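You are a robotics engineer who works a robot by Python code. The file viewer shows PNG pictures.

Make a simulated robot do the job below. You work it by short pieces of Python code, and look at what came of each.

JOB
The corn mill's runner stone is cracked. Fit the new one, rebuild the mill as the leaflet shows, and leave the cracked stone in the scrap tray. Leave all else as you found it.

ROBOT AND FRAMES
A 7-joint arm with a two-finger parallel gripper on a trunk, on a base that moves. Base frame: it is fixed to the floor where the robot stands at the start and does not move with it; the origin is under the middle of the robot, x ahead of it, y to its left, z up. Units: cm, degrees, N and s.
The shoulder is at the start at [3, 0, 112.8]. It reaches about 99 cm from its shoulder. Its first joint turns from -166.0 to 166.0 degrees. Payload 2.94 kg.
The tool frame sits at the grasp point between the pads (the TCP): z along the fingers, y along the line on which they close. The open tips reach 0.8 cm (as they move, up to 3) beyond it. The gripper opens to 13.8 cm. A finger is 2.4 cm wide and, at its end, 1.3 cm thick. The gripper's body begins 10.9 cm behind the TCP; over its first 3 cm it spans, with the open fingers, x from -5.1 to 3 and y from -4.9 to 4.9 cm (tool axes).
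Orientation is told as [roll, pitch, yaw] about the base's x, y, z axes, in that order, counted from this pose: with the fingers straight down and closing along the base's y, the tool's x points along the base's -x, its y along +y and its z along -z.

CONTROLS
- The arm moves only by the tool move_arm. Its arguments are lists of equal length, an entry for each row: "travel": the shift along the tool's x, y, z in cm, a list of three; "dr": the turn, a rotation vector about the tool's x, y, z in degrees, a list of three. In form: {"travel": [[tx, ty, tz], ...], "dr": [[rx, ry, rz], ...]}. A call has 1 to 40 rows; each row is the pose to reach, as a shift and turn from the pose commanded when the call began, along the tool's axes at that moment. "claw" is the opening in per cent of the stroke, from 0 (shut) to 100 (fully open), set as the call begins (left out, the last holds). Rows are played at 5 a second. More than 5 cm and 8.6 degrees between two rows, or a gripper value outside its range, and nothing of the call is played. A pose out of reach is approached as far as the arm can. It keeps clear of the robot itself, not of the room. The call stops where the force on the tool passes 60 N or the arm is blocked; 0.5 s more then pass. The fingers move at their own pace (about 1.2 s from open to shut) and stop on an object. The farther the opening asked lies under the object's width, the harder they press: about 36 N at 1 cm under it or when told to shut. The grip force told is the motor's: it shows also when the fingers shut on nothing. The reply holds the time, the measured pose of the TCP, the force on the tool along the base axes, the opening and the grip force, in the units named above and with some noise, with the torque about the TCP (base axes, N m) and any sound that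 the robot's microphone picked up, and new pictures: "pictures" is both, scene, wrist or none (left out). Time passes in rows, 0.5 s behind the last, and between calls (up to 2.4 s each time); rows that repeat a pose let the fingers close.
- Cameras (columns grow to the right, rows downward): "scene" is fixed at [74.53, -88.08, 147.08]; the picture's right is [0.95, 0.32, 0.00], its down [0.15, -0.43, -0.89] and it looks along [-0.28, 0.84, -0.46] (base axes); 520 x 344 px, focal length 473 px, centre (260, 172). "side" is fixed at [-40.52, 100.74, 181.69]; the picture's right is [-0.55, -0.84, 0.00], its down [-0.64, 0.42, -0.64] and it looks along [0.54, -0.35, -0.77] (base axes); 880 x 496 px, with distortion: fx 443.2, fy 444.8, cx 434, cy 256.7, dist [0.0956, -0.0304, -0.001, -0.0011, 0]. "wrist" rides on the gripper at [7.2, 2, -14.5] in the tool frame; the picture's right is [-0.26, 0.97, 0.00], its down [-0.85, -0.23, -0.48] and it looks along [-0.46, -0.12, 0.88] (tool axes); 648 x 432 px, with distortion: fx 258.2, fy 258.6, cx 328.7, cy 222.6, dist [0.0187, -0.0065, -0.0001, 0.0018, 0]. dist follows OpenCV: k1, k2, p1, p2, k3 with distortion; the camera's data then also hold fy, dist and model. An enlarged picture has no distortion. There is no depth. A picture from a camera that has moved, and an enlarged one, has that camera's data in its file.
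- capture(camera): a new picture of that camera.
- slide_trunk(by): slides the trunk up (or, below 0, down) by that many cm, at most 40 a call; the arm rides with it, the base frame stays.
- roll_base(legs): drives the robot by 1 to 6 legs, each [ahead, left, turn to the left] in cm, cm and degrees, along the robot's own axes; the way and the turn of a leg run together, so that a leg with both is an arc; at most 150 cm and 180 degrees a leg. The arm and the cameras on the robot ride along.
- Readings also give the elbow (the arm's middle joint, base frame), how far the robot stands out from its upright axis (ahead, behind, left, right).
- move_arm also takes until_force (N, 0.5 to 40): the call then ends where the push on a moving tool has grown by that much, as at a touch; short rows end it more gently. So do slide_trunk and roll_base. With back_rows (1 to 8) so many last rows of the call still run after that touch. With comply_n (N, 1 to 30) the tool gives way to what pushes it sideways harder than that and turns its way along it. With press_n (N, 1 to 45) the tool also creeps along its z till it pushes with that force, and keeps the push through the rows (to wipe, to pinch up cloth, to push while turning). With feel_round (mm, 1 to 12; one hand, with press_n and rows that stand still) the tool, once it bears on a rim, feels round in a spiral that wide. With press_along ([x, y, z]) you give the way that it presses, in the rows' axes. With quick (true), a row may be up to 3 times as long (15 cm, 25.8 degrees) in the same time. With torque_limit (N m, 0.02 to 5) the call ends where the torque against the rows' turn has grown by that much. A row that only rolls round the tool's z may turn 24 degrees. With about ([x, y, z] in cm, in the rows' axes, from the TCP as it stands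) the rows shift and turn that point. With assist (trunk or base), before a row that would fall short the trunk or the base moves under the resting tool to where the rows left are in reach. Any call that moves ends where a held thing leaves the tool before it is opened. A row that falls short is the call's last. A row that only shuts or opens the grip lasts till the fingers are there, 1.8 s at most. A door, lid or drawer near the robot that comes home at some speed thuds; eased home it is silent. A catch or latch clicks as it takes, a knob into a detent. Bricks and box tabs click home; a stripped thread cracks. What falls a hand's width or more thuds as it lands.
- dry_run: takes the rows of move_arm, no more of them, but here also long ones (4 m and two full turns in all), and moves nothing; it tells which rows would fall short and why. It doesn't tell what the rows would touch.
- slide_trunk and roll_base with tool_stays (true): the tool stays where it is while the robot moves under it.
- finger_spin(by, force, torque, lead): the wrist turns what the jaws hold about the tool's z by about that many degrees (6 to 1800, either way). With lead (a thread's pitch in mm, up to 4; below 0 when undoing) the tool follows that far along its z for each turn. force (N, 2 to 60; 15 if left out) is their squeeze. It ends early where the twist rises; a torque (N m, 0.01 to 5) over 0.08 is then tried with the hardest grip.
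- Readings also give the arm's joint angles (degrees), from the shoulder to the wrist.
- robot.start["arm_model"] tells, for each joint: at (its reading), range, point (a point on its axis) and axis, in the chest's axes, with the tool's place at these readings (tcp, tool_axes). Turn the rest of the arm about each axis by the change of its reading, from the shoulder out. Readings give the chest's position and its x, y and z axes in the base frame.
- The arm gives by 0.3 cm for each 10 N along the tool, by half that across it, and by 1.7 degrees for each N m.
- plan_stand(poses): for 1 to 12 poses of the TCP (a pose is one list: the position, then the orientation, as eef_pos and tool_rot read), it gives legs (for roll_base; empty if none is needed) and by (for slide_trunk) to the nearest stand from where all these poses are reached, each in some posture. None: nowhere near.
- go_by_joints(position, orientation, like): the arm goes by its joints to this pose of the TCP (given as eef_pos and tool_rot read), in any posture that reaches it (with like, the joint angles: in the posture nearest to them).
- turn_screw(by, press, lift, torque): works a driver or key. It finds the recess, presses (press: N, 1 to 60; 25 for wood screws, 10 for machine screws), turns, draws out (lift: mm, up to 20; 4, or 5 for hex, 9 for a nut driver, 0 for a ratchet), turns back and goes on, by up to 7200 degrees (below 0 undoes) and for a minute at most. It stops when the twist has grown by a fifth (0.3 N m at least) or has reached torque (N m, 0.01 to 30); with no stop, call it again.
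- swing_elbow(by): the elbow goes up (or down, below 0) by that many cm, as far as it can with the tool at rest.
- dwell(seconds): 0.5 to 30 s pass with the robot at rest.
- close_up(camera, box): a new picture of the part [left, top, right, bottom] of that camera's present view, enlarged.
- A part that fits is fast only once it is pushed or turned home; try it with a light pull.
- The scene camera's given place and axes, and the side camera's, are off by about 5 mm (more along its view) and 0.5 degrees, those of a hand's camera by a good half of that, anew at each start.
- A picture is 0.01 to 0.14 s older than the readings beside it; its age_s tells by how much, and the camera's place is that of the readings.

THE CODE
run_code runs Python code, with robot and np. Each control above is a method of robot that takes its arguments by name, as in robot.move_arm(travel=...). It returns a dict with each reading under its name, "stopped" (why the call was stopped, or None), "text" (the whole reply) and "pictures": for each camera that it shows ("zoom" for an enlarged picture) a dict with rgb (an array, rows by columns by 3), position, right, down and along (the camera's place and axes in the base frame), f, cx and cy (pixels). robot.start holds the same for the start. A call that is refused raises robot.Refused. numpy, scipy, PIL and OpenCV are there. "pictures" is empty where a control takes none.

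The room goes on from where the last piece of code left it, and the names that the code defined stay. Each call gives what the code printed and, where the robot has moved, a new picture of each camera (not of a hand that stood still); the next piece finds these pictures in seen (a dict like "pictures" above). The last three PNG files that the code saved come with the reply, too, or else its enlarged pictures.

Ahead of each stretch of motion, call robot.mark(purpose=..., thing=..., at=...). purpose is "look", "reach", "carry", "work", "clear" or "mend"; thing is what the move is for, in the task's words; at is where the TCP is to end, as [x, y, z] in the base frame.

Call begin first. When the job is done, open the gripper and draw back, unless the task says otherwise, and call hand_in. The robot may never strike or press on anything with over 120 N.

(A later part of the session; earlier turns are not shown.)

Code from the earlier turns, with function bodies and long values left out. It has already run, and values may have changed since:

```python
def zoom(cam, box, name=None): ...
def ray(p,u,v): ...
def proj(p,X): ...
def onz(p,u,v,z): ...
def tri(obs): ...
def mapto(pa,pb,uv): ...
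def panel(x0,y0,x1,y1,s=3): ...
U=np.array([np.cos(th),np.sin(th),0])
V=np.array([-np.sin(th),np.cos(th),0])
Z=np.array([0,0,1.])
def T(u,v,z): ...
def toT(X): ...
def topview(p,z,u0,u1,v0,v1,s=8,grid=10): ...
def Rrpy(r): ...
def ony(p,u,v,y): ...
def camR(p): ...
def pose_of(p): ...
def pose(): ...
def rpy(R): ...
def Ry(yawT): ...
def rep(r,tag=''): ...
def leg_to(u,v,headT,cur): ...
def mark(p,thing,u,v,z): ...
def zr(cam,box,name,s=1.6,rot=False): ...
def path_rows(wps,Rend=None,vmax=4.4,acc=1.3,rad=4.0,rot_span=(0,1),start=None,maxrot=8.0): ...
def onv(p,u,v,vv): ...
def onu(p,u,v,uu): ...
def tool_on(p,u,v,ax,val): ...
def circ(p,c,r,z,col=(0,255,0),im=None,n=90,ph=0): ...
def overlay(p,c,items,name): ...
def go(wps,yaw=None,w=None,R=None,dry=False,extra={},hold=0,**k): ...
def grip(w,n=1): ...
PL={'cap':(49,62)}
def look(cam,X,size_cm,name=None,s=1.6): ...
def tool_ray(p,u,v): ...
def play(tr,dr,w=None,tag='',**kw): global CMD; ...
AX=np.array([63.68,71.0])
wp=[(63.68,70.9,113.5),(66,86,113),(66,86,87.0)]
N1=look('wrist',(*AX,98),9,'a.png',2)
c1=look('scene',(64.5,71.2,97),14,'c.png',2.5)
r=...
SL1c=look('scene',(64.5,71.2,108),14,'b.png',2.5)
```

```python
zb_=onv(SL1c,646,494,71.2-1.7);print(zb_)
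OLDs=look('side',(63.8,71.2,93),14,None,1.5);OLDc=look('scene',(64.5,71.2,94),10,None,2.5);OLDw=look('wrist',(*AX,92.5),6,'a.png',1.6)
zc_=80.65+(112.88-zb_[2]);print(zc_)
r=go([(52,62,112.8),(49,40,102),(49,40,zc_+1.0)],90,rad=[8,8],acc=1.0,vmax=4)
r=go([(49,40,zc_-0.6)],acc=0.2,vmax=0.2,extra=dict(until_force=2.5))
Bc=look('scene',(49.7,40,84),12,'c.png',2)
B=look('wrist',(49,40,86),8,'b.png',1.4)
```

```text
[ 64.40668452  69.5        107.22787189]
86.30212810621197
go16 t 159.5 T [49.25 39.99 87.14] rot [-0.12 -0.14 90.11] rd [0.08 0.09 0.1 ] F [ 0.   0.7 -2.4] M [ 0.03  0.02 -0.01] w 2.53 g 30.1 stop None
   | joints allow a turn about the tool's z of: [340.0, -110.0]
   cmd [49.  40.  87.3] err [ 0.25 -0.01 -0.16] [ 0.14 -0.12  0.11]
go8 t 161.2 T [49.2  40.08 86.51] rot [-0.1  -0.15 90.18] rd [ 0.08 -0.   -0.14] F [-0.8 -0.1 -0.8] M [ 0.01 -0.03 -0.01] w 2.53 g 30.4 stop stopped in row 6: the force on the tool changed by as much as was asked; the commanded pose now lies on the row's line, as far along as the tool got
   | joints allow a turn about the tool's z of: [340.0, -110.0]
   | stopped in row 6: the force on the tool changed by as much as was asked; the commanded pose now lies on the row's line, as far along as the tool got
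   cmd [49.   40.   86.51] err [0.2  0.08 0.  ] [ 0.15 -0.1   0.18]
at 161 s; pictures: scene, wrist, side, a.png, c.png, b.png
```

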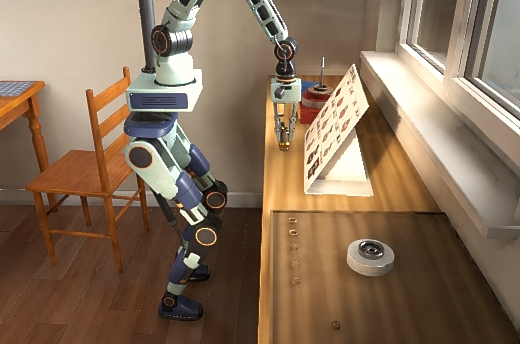

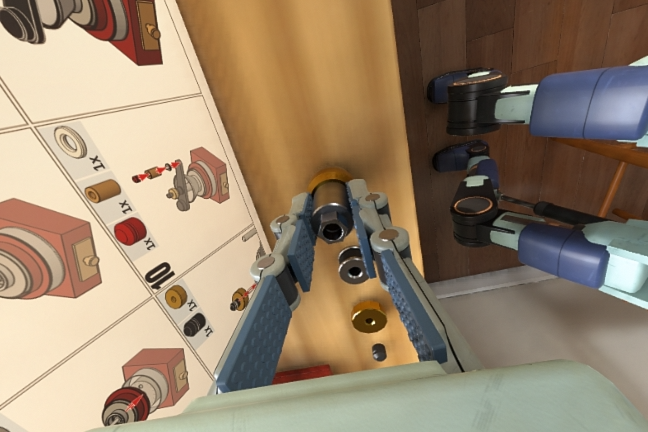

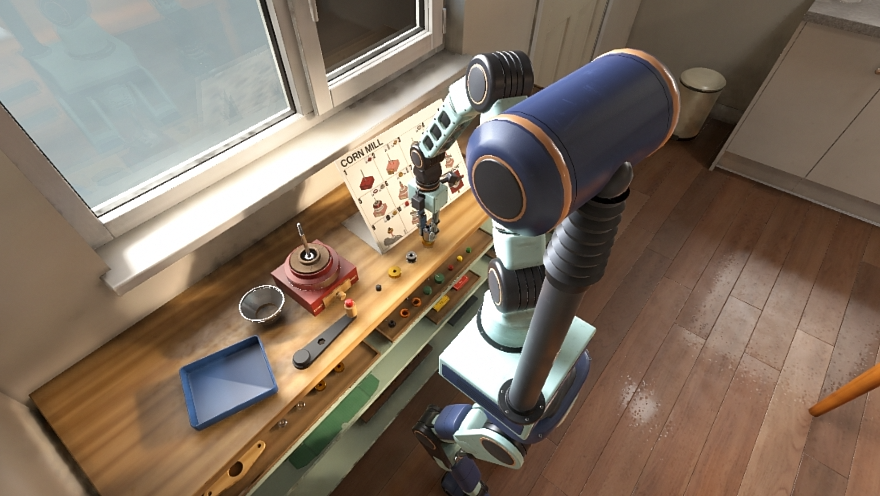

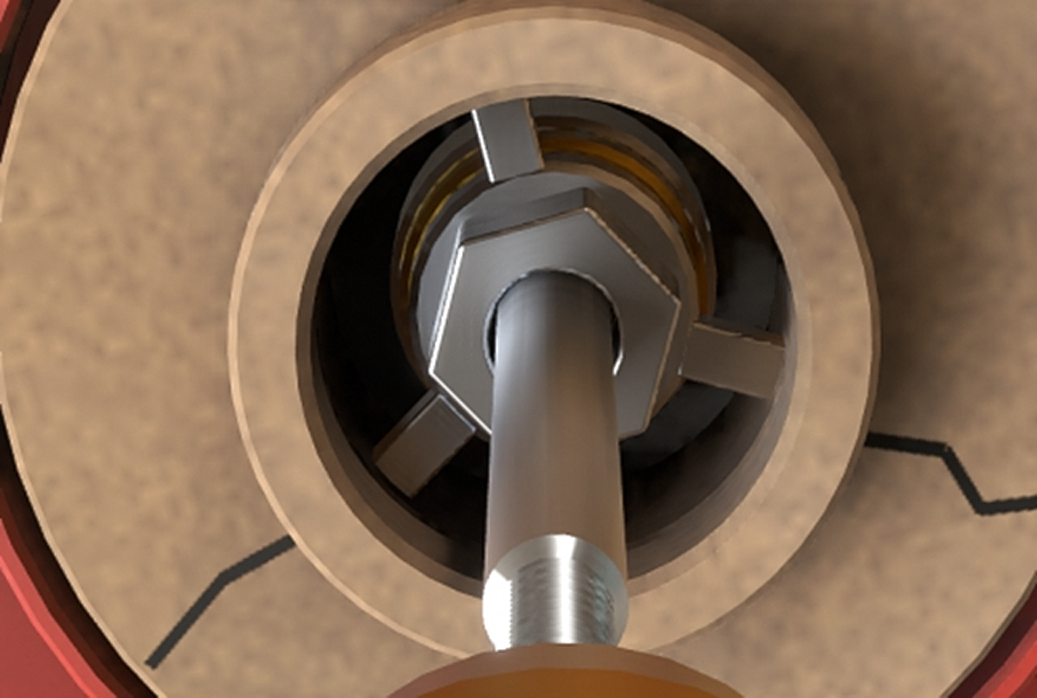

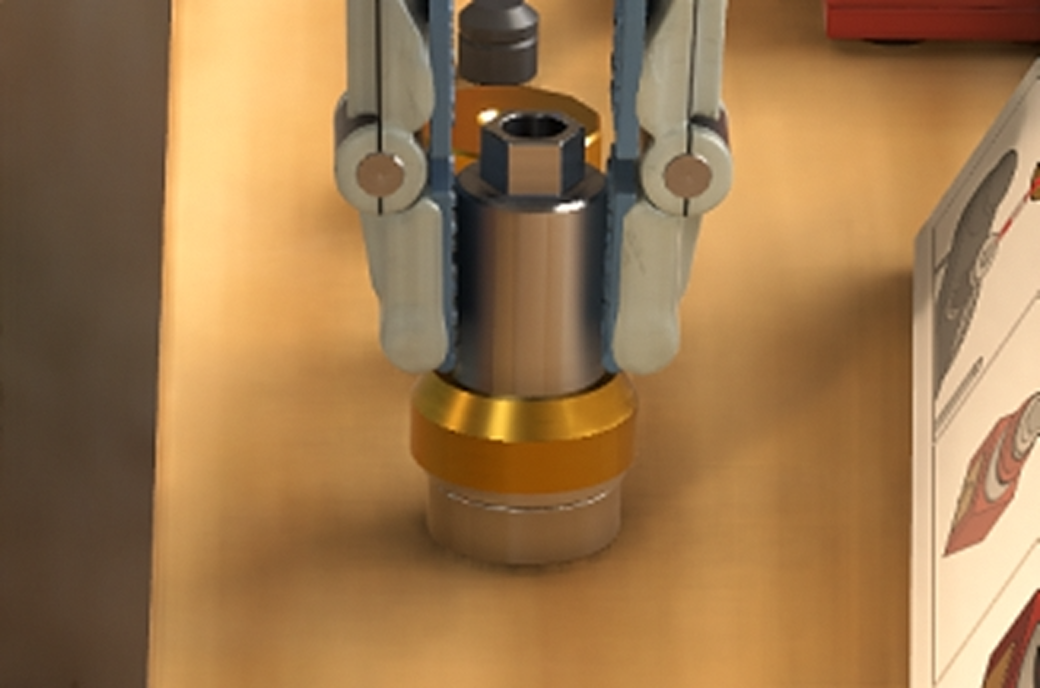

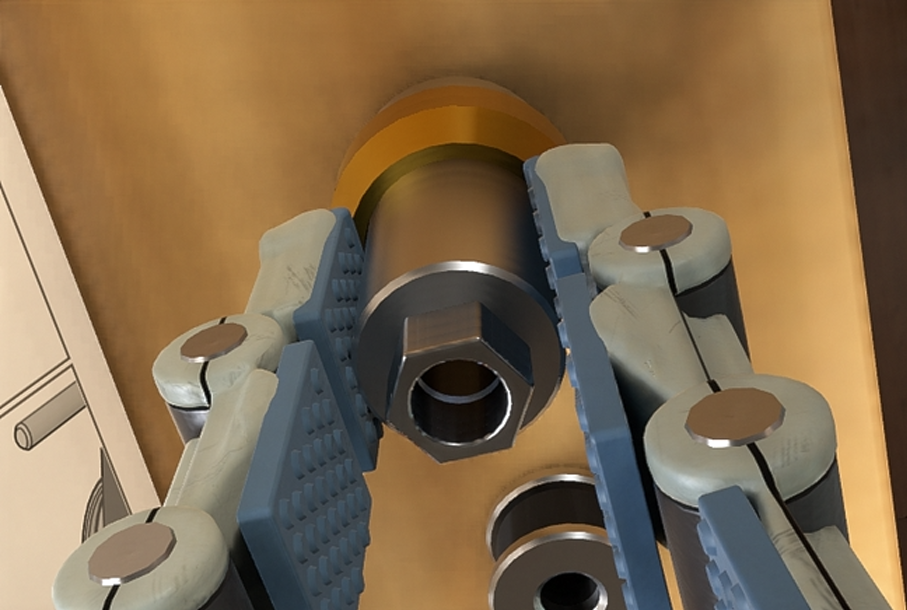

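```python
hx=np.array([toT(onz(OLDw,u,v,92.4))[:2] for u,v in [(588,206),(681,302),(647,432),(429,373),(461,244)]])
c=(hx[1]+hx[3])/2;d=hx-c;print(c,np.linalg.norm(d,axis=1),np.degrees(np.arctan2(d[:,1],d[:,0])))
mark('clear','the drive sleeve with its brass collar',49,40,93)
grip(3.8)
PL['sleeve_tcp']=toT(pose()[0])
Bsl=look('wrist',(49,40,86),8,'b.png',1.4)
mark('reach','the cracked runner stone',63.7,70.95,94.4)
r=go([(49,40,102),(52,58,110),(63.66,70.92,110),(63.66,70.92,97.5)],90,w=7.0,rad=[7,8,3])
r=go([(63.66,70.92,94.5)],acc=0.3,vmax=0.5,extra=dict(until_force=3))
N1=look('wrist',(*AX,95),12,'a.png',2)
c1=look('scene',(64.5,71.2,99),20,'c.png',2.5)
```

```text
[63.58483577 71.04658532] [1.1419589  1.13769082 1.15525164 1.13769082 1.13123106] [-119.24017756 -179.46018818  120.2590712     0.53981182  -59.24586712]
grip t 161.8 T [49.12 39.95 86.41] rot [-0.13 -0.12 90.09] rd [0.18 0.13 0.  ] F [-0.7  0.   0. ] M [-0.02 -0.02  0.02] w 3.82 g 0.0 stop None
   | mean force: [-0.16, -0.19, -0.43]
   | joints allow a turn about the tool's z of: [340.0, -110.0]
   cmd [49.   40.   86.51] err [ 0.12 -0.05 -0.1 ] [ 0.12 -0.13  0.09]
go17 t 165.6 T [63.48 71.15 97.29] rot [-6.000e-02 -1.100e-01  9.009e+01] rd [ 0.12 -0.07  0.16] F [1.  0.6 0. ] M [ 0.05 -0.01 -0.01] w 7.0 g 0.1 stop None
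   | joints allow a turn about the tool's z of: [290.0, -130.0]
   cmd [63.66 70.92 97.5 ] err [-0.18  0.23 -0.21] [ 0.11 -0.06  0.09]
go7 t 167.4 T [63.78 71.16 94.33] rot [-0.11 -0.16 90.16] rd [ 0.03 -0.04  0.26] F [-0.6 -0.6  0.3] M [-0.    0.02  0.  ] w 7.0 g 0.1 stop None
   | joints allow a turn about the tool's z of: [290.0, -130.0]
   cmd [63.66 70.92 94.5 ] err [ 0.12  0.24 -0.17] [ 0.16 -0.11  0.16]
at 167 s; pictures: scene, wrist, side, b.png, a.png, c.png
```

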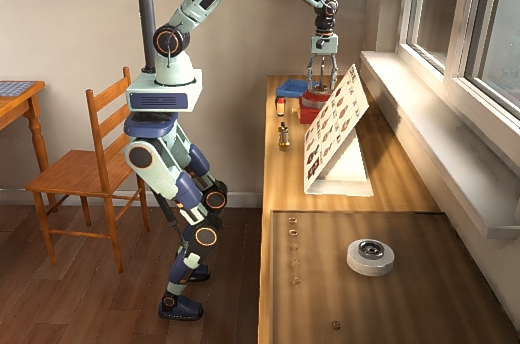

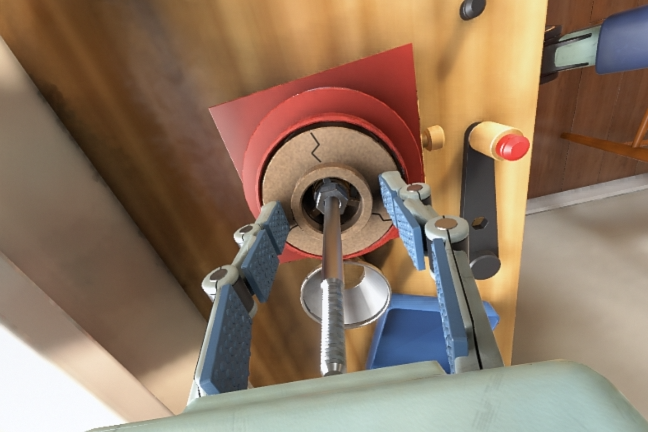

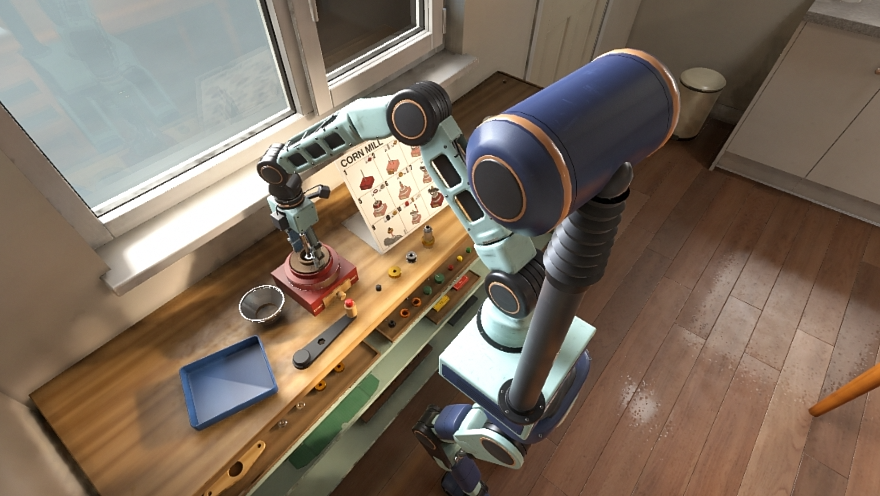

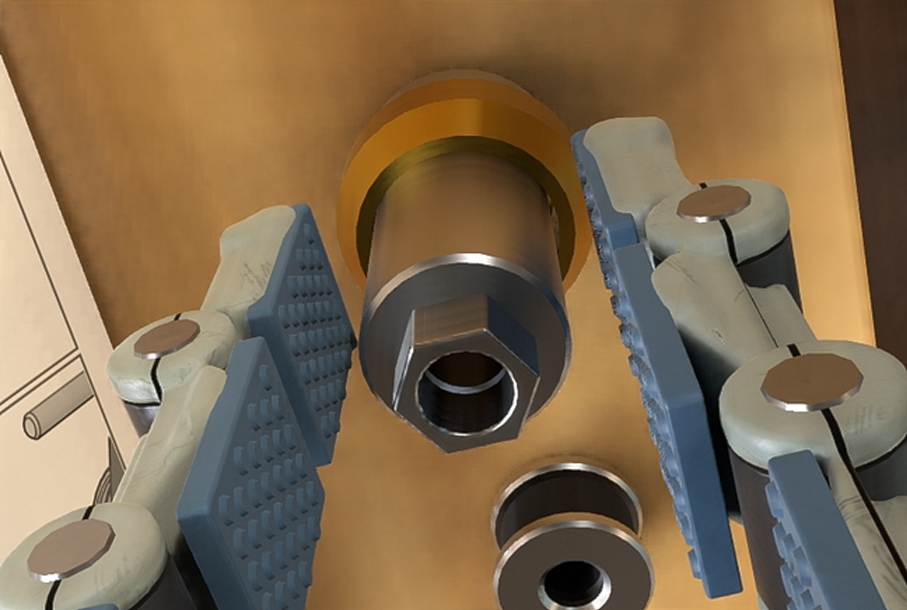

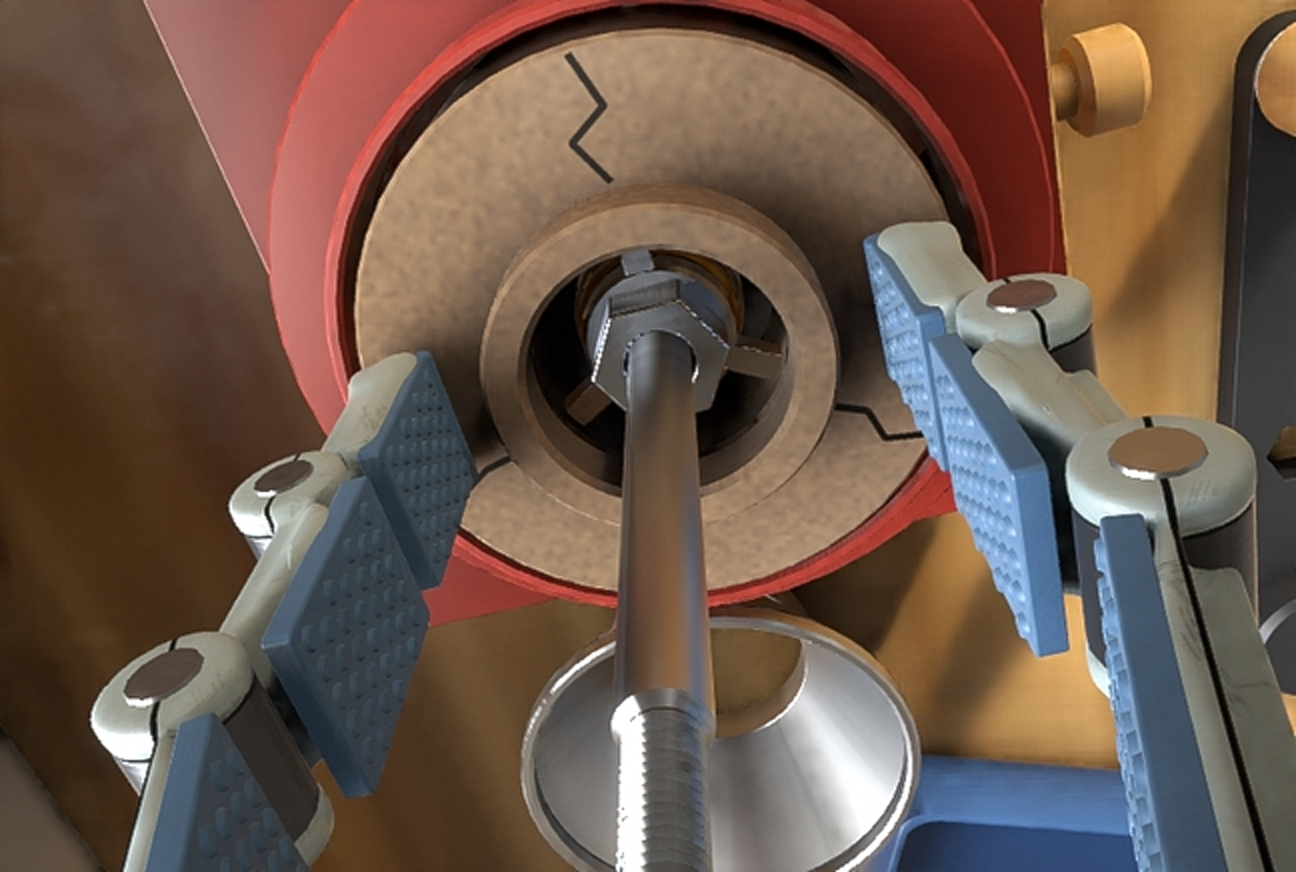

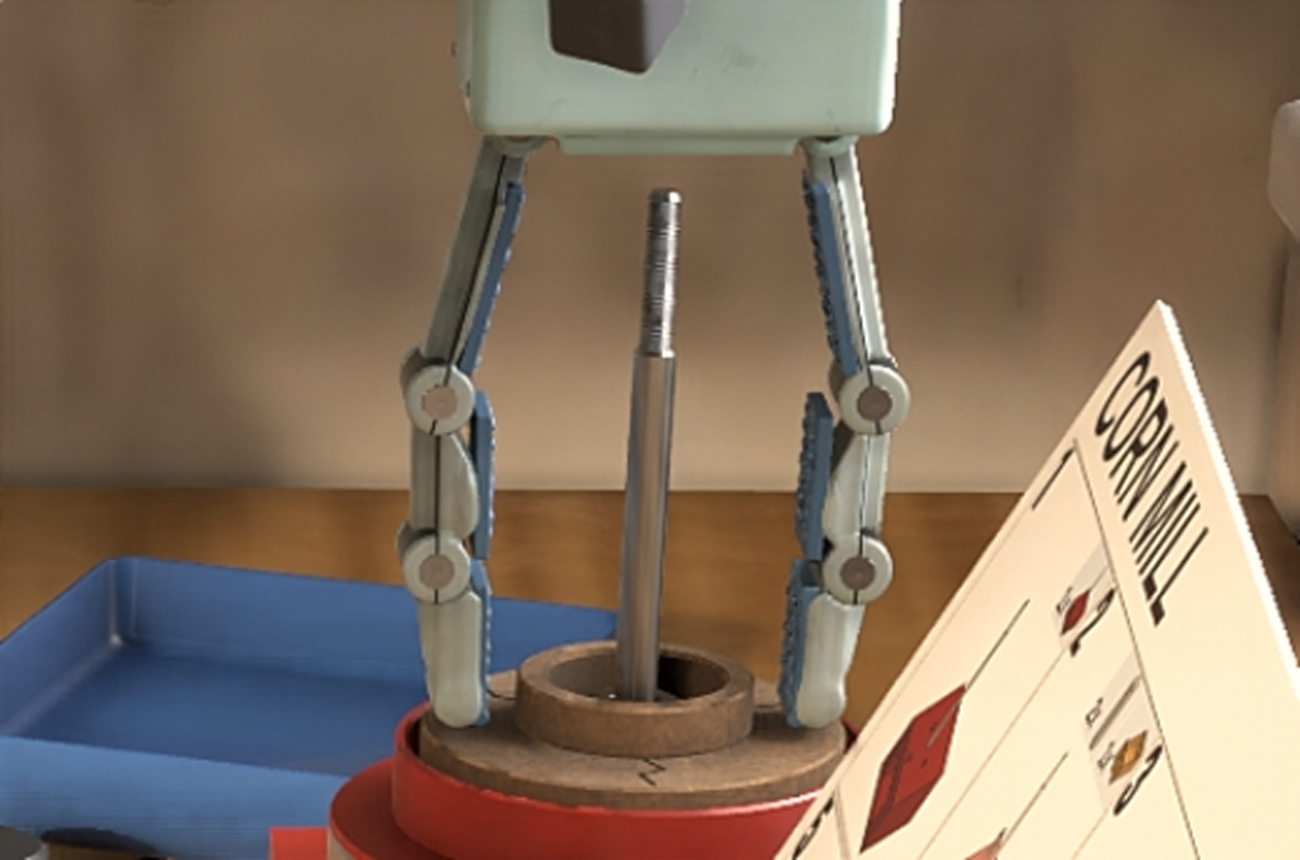

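```python
from scipy.ndimage import map_coordinates, gaussian_filter
from scipy.optimize import least_squares
def fitcirc(p,c,r,z,win=0.12,angs=None,draw=None,free_r=True,sign=0,col=(0,255,0)):
    g=gaussian_filter(p['rgb'].astype(float),(1.2,1.2,0));c=np.array(c,float)
    angs=np.radians(np.arange(0,360,4) if angs is None else angs)
    for it in range(2):
        pts=[];rs=r+np.linspace(-win,win,61)
        for a in angs:
            Pn=(c[0]+rs*np.cos(a))[:,None]*U+(c[1]+rs*np.sin(a))[:,None]*V+Z*z
            uv=proj(p,Pn)
            if uv.min()<2 or uv[:,0].max()>g.shape[1]-3 or uv[:,1].max()>g.shape[0]-3: continue
            I=np.stack([map_coordinates(g[...,k],[uv[:,1],uv[:,0]],order=1) for k in range(3)],1)
            G=np.gradient(I,axis=0);d=np.linalg.norm(G,axis=1) if sign==0 else sign*G.sum(1)
            k=d.argmax()
            if 0<k<60: pts.append([c[0]+rs[k]*np.cos(a),c[1]+rs[k]*np.sin(a)])
        pts=np.array(pts)
        f=lambda x: np.linalg.norm(pts-x[:2],axis=1)-(x[2] if free_r else r)
        s=least_squares(f,[*c,r],loss='cauchy',f_scale=0.01);c=s.x[:2];r=s.x[2] if free_r else r;win=min(win,0.06)
    if draw is not None: circ(p,c,r,z,col,im=draw)
    return c,r,float((np.abs(s.fun)<0.02).mean())
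def intool(p,X): 
    P,R=p['pose'];return R.T@(T(*X)-P)
print(toT(onz(N1,661,364,92.4)))
c,r_,q=fitcirc(N1,AX+[0.05,0],2.75,93.25);print(c,r_,q,intool(N1,(*c,93.25)))
c,r_,q=fitcirc(N1,AX+[0.05,0],4.95,92.0,win=0.2);print(c,r_,q,intool(N1,(*c,92)))
r=grip(0)
ST0=look('wrist',(*AX,95),12,None,2)
mark('carry','the cracked runner stone',57,103,86.3)
r=go([(63.66,70.88,99)],acc=0.3,vmax=0.5,extra=dict(until_force=16))
N2=look('wrist',(*AX,97),13,'a.png',2)
c1=look('scene',(64.5,71.2,95),16,'c.png',2.5)
```

```text
[63.77683984 71.15154344 92.4       ]
[63.78093114 70.98392742] 2.7047760465590205 0.7380952380952381 [0.17453458 0.00232777 1.08350279]
[63.77501066 71.02634092] 4.886760810634951 0.8117647058823529 [0.13557724 0.01057923 2.33360207]
grip t 168.5 T [63.77 71.12 94.36] rot [-0.13 -0.17 90.16] rd [ 0.03 -0.06  0.25] F [ 0.2  0.6 -0.2] M [0.01 0.01 0.  ] w 5.56 g 35.7 stop None
   | mean force: [-0.07, 0.26, -0.05]
   | joints allow a turn about the tool's z of: [290.0, -130.0]
   cmd [63.66 70.92 94.5 ] err [ 0.11  0.2  -0.14] [ 0.17 -0.12  0.16]
go10 t 171.0 T [63.69 70.89 98.95] rot [-0.11 -0.2  90.1 ] rd [-0.03  0.15  0.03] F [-0.9  2.2 -6.1] M [0.03 0.01 0.02] w 5.56 g 35.5 stop None
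   | joints allow a turn about the tool's z of: [290.0, -130.0]
   cmd [63.66 70.88 99.  ] err [ 0.03  0.01 -0.05] [ 0.2  -0.11  0.1 ]
at 171 s; pictures: scene, wrist, side, a.png, c.png
```

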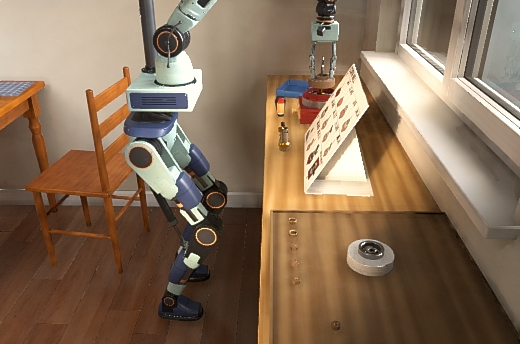

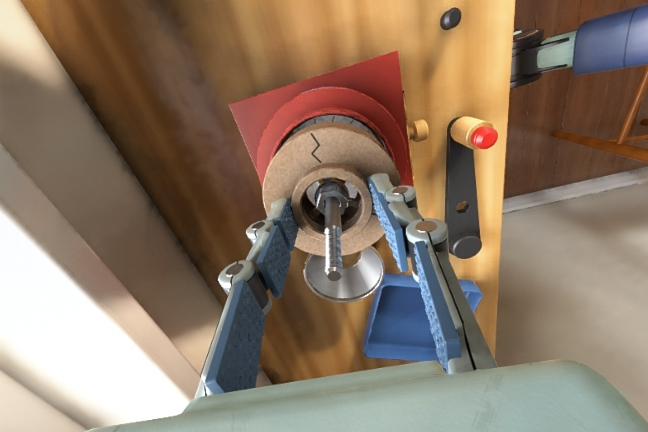

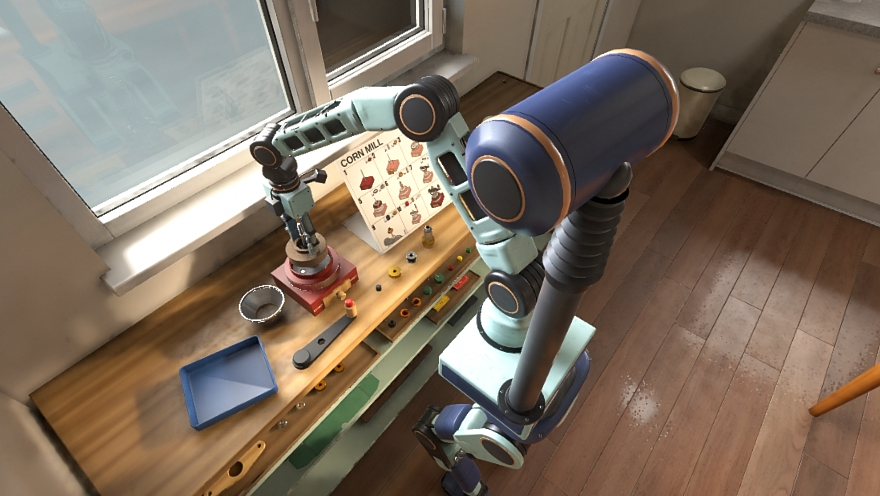

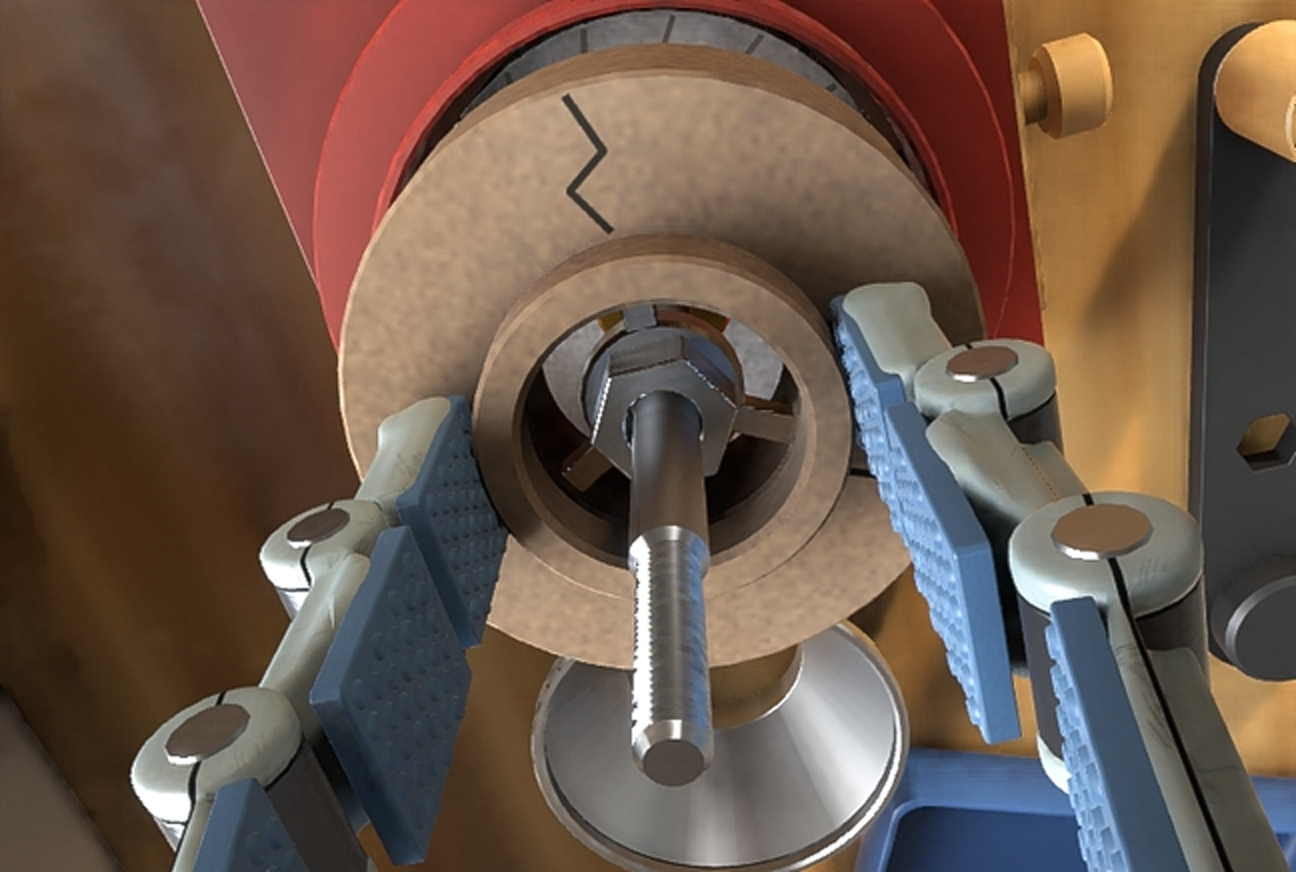

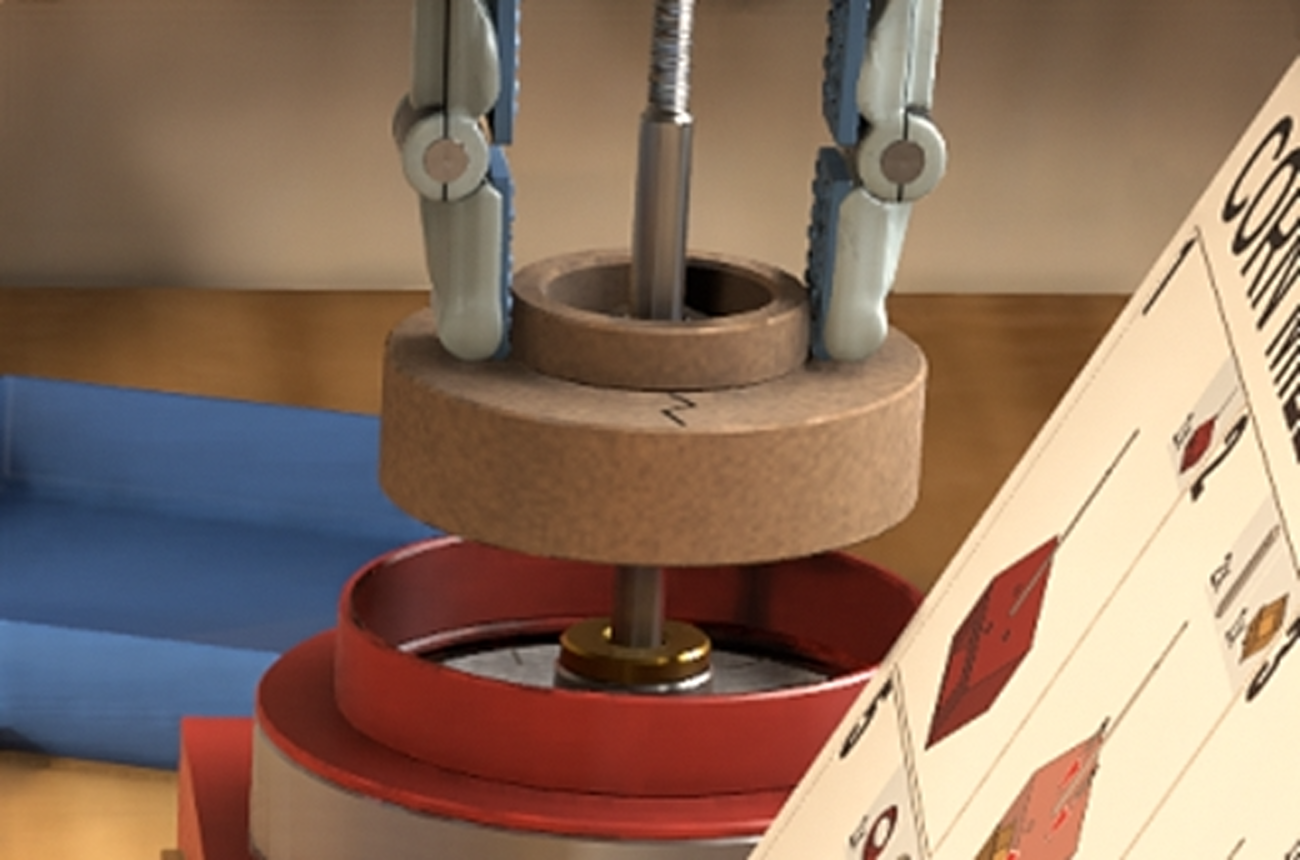

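```python
r=go([(63.66,70.98,101),(63.68,71.0,111.3)],acc=0.7,vmax=2.5)
ST1=look('wrist',(*AX,107),14,None,2);ST1c=look('scene',(64.5,71.2,106),14,'b.png',2.5);ST1s=look('side',(63.8,71.2,103),20,None,1.5)
wp=[(61,84,111.6),(57.1,103,102),(57.1,103,87.3)]
go(wp,90,rad=[8,8],dry=True)
r=go(wp,90,rad=[8,8],acc=0.9,vmax=3.6)
r=go([(57.1,103,85.0)],acc=0.2,vmax=0.25,extra=dict(until_force=4))
Bs=look('side',(57.1,103,84),26,'c.png',1.2)
Bc=look('scene',(64.5,71.2,92),14,'a.png',2.2)
```

```text
go8 t 173.1 T [ 63.73  70.87 111.12] rot [-0.12 -0.27 90.17] rd [ 0.05 -0.    0.01] F [-0.6  0.4 -6. ] M [-0.01  0.03 -0.02] w 5.56 g 36.1 stop None
   | joints allow a turn about the tool's z of: [260.0, -130.0]
   cmd [ 63.68  71.   111.3 ] err [ 0.05 -0.13 -0.18] [ 0.26 -0.12  0.17]
14 every row is in reach
go17 t 177.0 T [ 56.9  103.01  87.27] rot [-5.000e-02 -8.000e-02  9.019e+01] rd [ 0.01  0.23 -0.12] F [-0.5  0.3 -5.4] M [-0.02 -0.02  0.  ] w 5.56 g 35.1 stop None
   | joints allow a turn about the tool's z of: [230.0, -150.0]
   cmd [ 57.1 103.   87.3] err [-0.2   0.01 -0.03] [ 0.08 -0.05  0.19]
go10 t 179.0 T [ 57.1  102.91  85.95] rot [-0.11 -0.17 90.09] rd [0.08 0.09 0.09] F [ 0.1 -0.3 -5.4] M [ 0.01 -0.03  0.01] w 5.56 g 35.3 stop stopped in row 8: the force on the tool changed by as much as was asked; the commanded pose now lies on the row's line, as far along as the tool got
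   | joints allow a turn about the tool's z of: [240.0, -150.0]
   | stopped in row 8: the force on the tool changed by as much as was asked; the commanded pose now lies on the row's line, as far along as the tool got
   cmd [ 57.1  103.    85.95] err [-0.   -0.09 -0.  ] [ 0.17 -0.11  0.09]
at 179 s; pictures: scene, wrist, side, b.png, c.png, a.png
```

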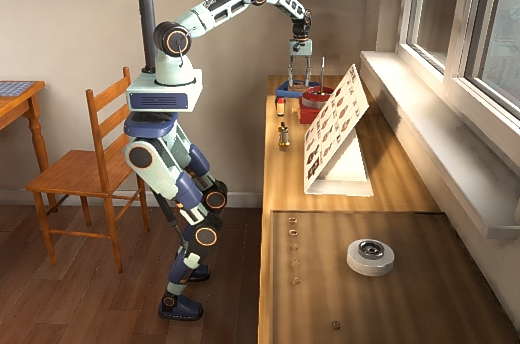

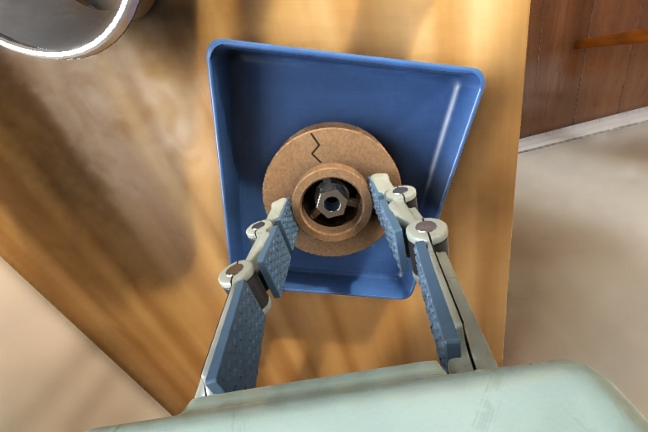

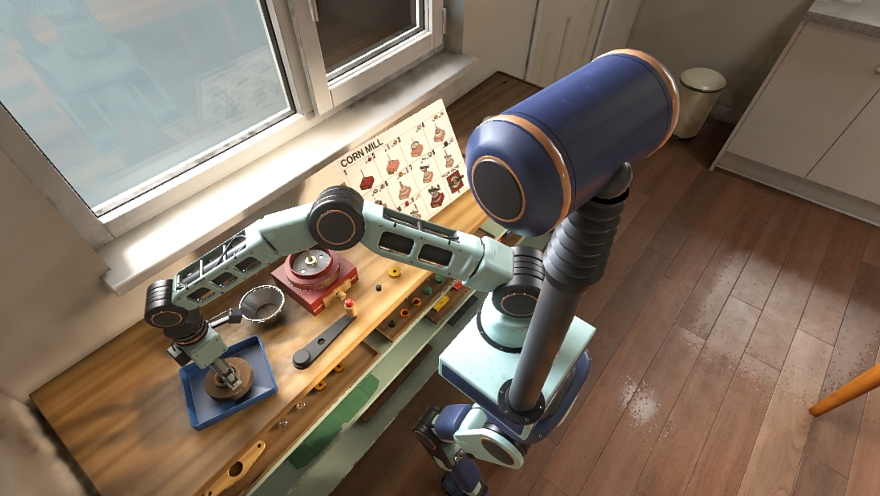

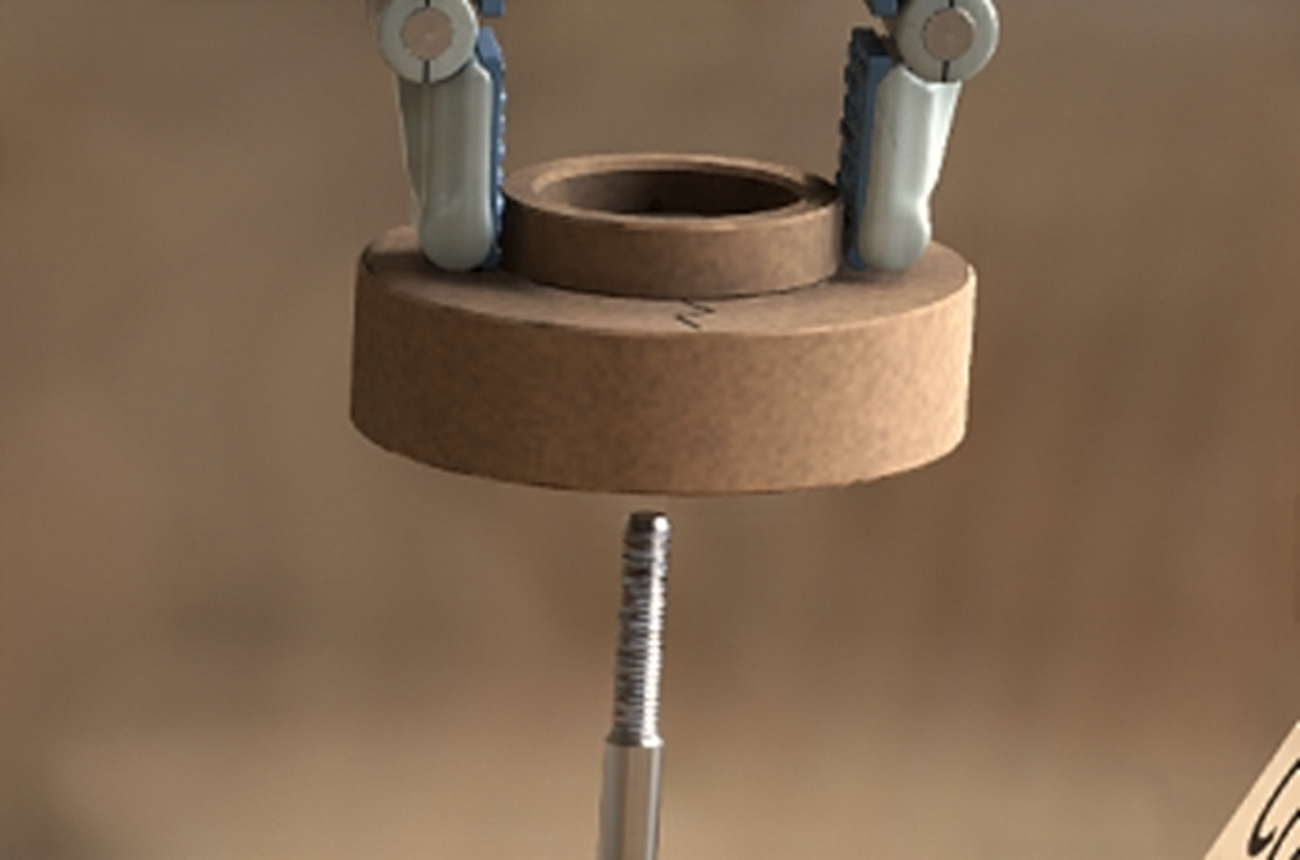

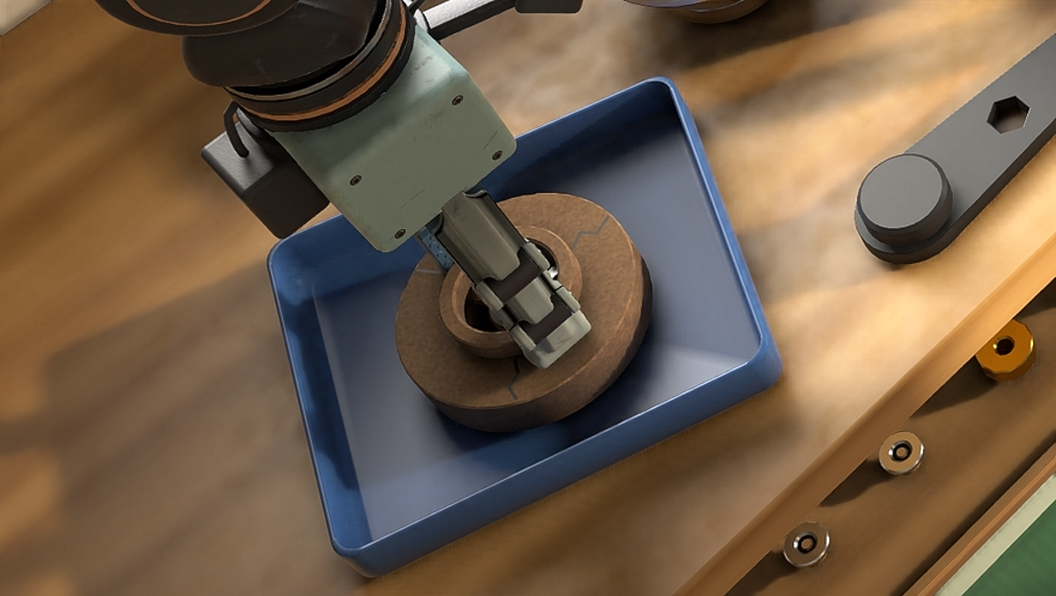

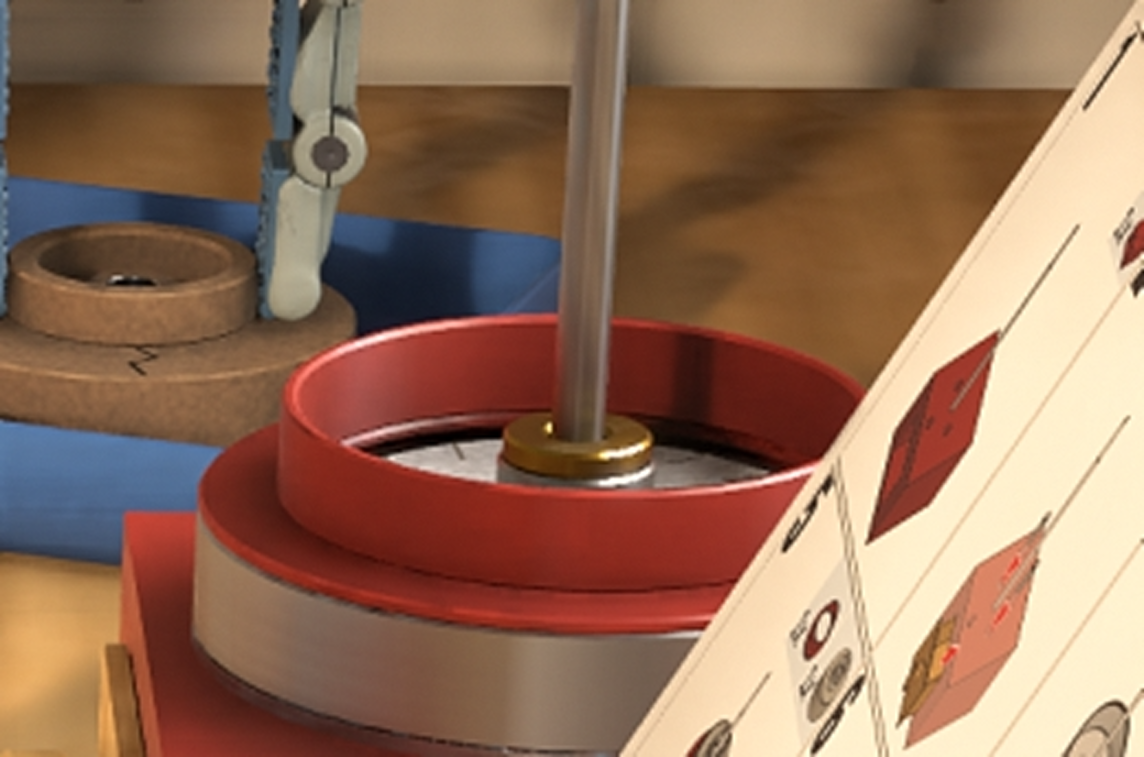

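```python
mark('clear','the cracked runner stone',57.1,103,95)
grip(7.0)
mark('reach','the new runner stone',66.8,-21,86.3)
r=go([(57.1,103,101),(50,75,103),(55,29,102)],90,rad=[10,14])
NSs=look('side',(67,-21,84),10,'a.png',1.5)
NSc=look('scene',(67.3,-21,84),8,'b.png',2.5)
```

```text
grip t 180.0 T [ 57.11 102.92  85.97] rot [-0.14 -0.19 90.09] rd [0.09 0.09 0.09] F [ 0.1  0.4 -1. ] M [0.   0.   0.01] w 7.05 g 0.0 stop None
   | mean force: [0.01, -0.2, -1.25]
   | joints allow a turn about the tool's z of: [240.0, -150.0]
   cmd [ 57.1  103.    85.95] err [ 0.01 -0.08  0.01] [ 0.19 -0.14  0.09]
go23 t 185.1 T [ 54.94  28.86 102.13] rot [-6.000e-02 -2.600e-01  9.014e+01] rd [0.08 0.07 0.04] F [ 0.5 -0.3 -0.5] M [-0.03 -0.    0.  ] w 7.05 g 0.1 stop None
   | joints allow a turn about the tool's z of: [340.0, -90.0]
   cmd [ 55.  29. 102.] err [-0.06 -0.14  0.12] [ 0.26 -0.06  0.14]
at 185 s; pictures: scene, wrist, side, a.png, b.png
```

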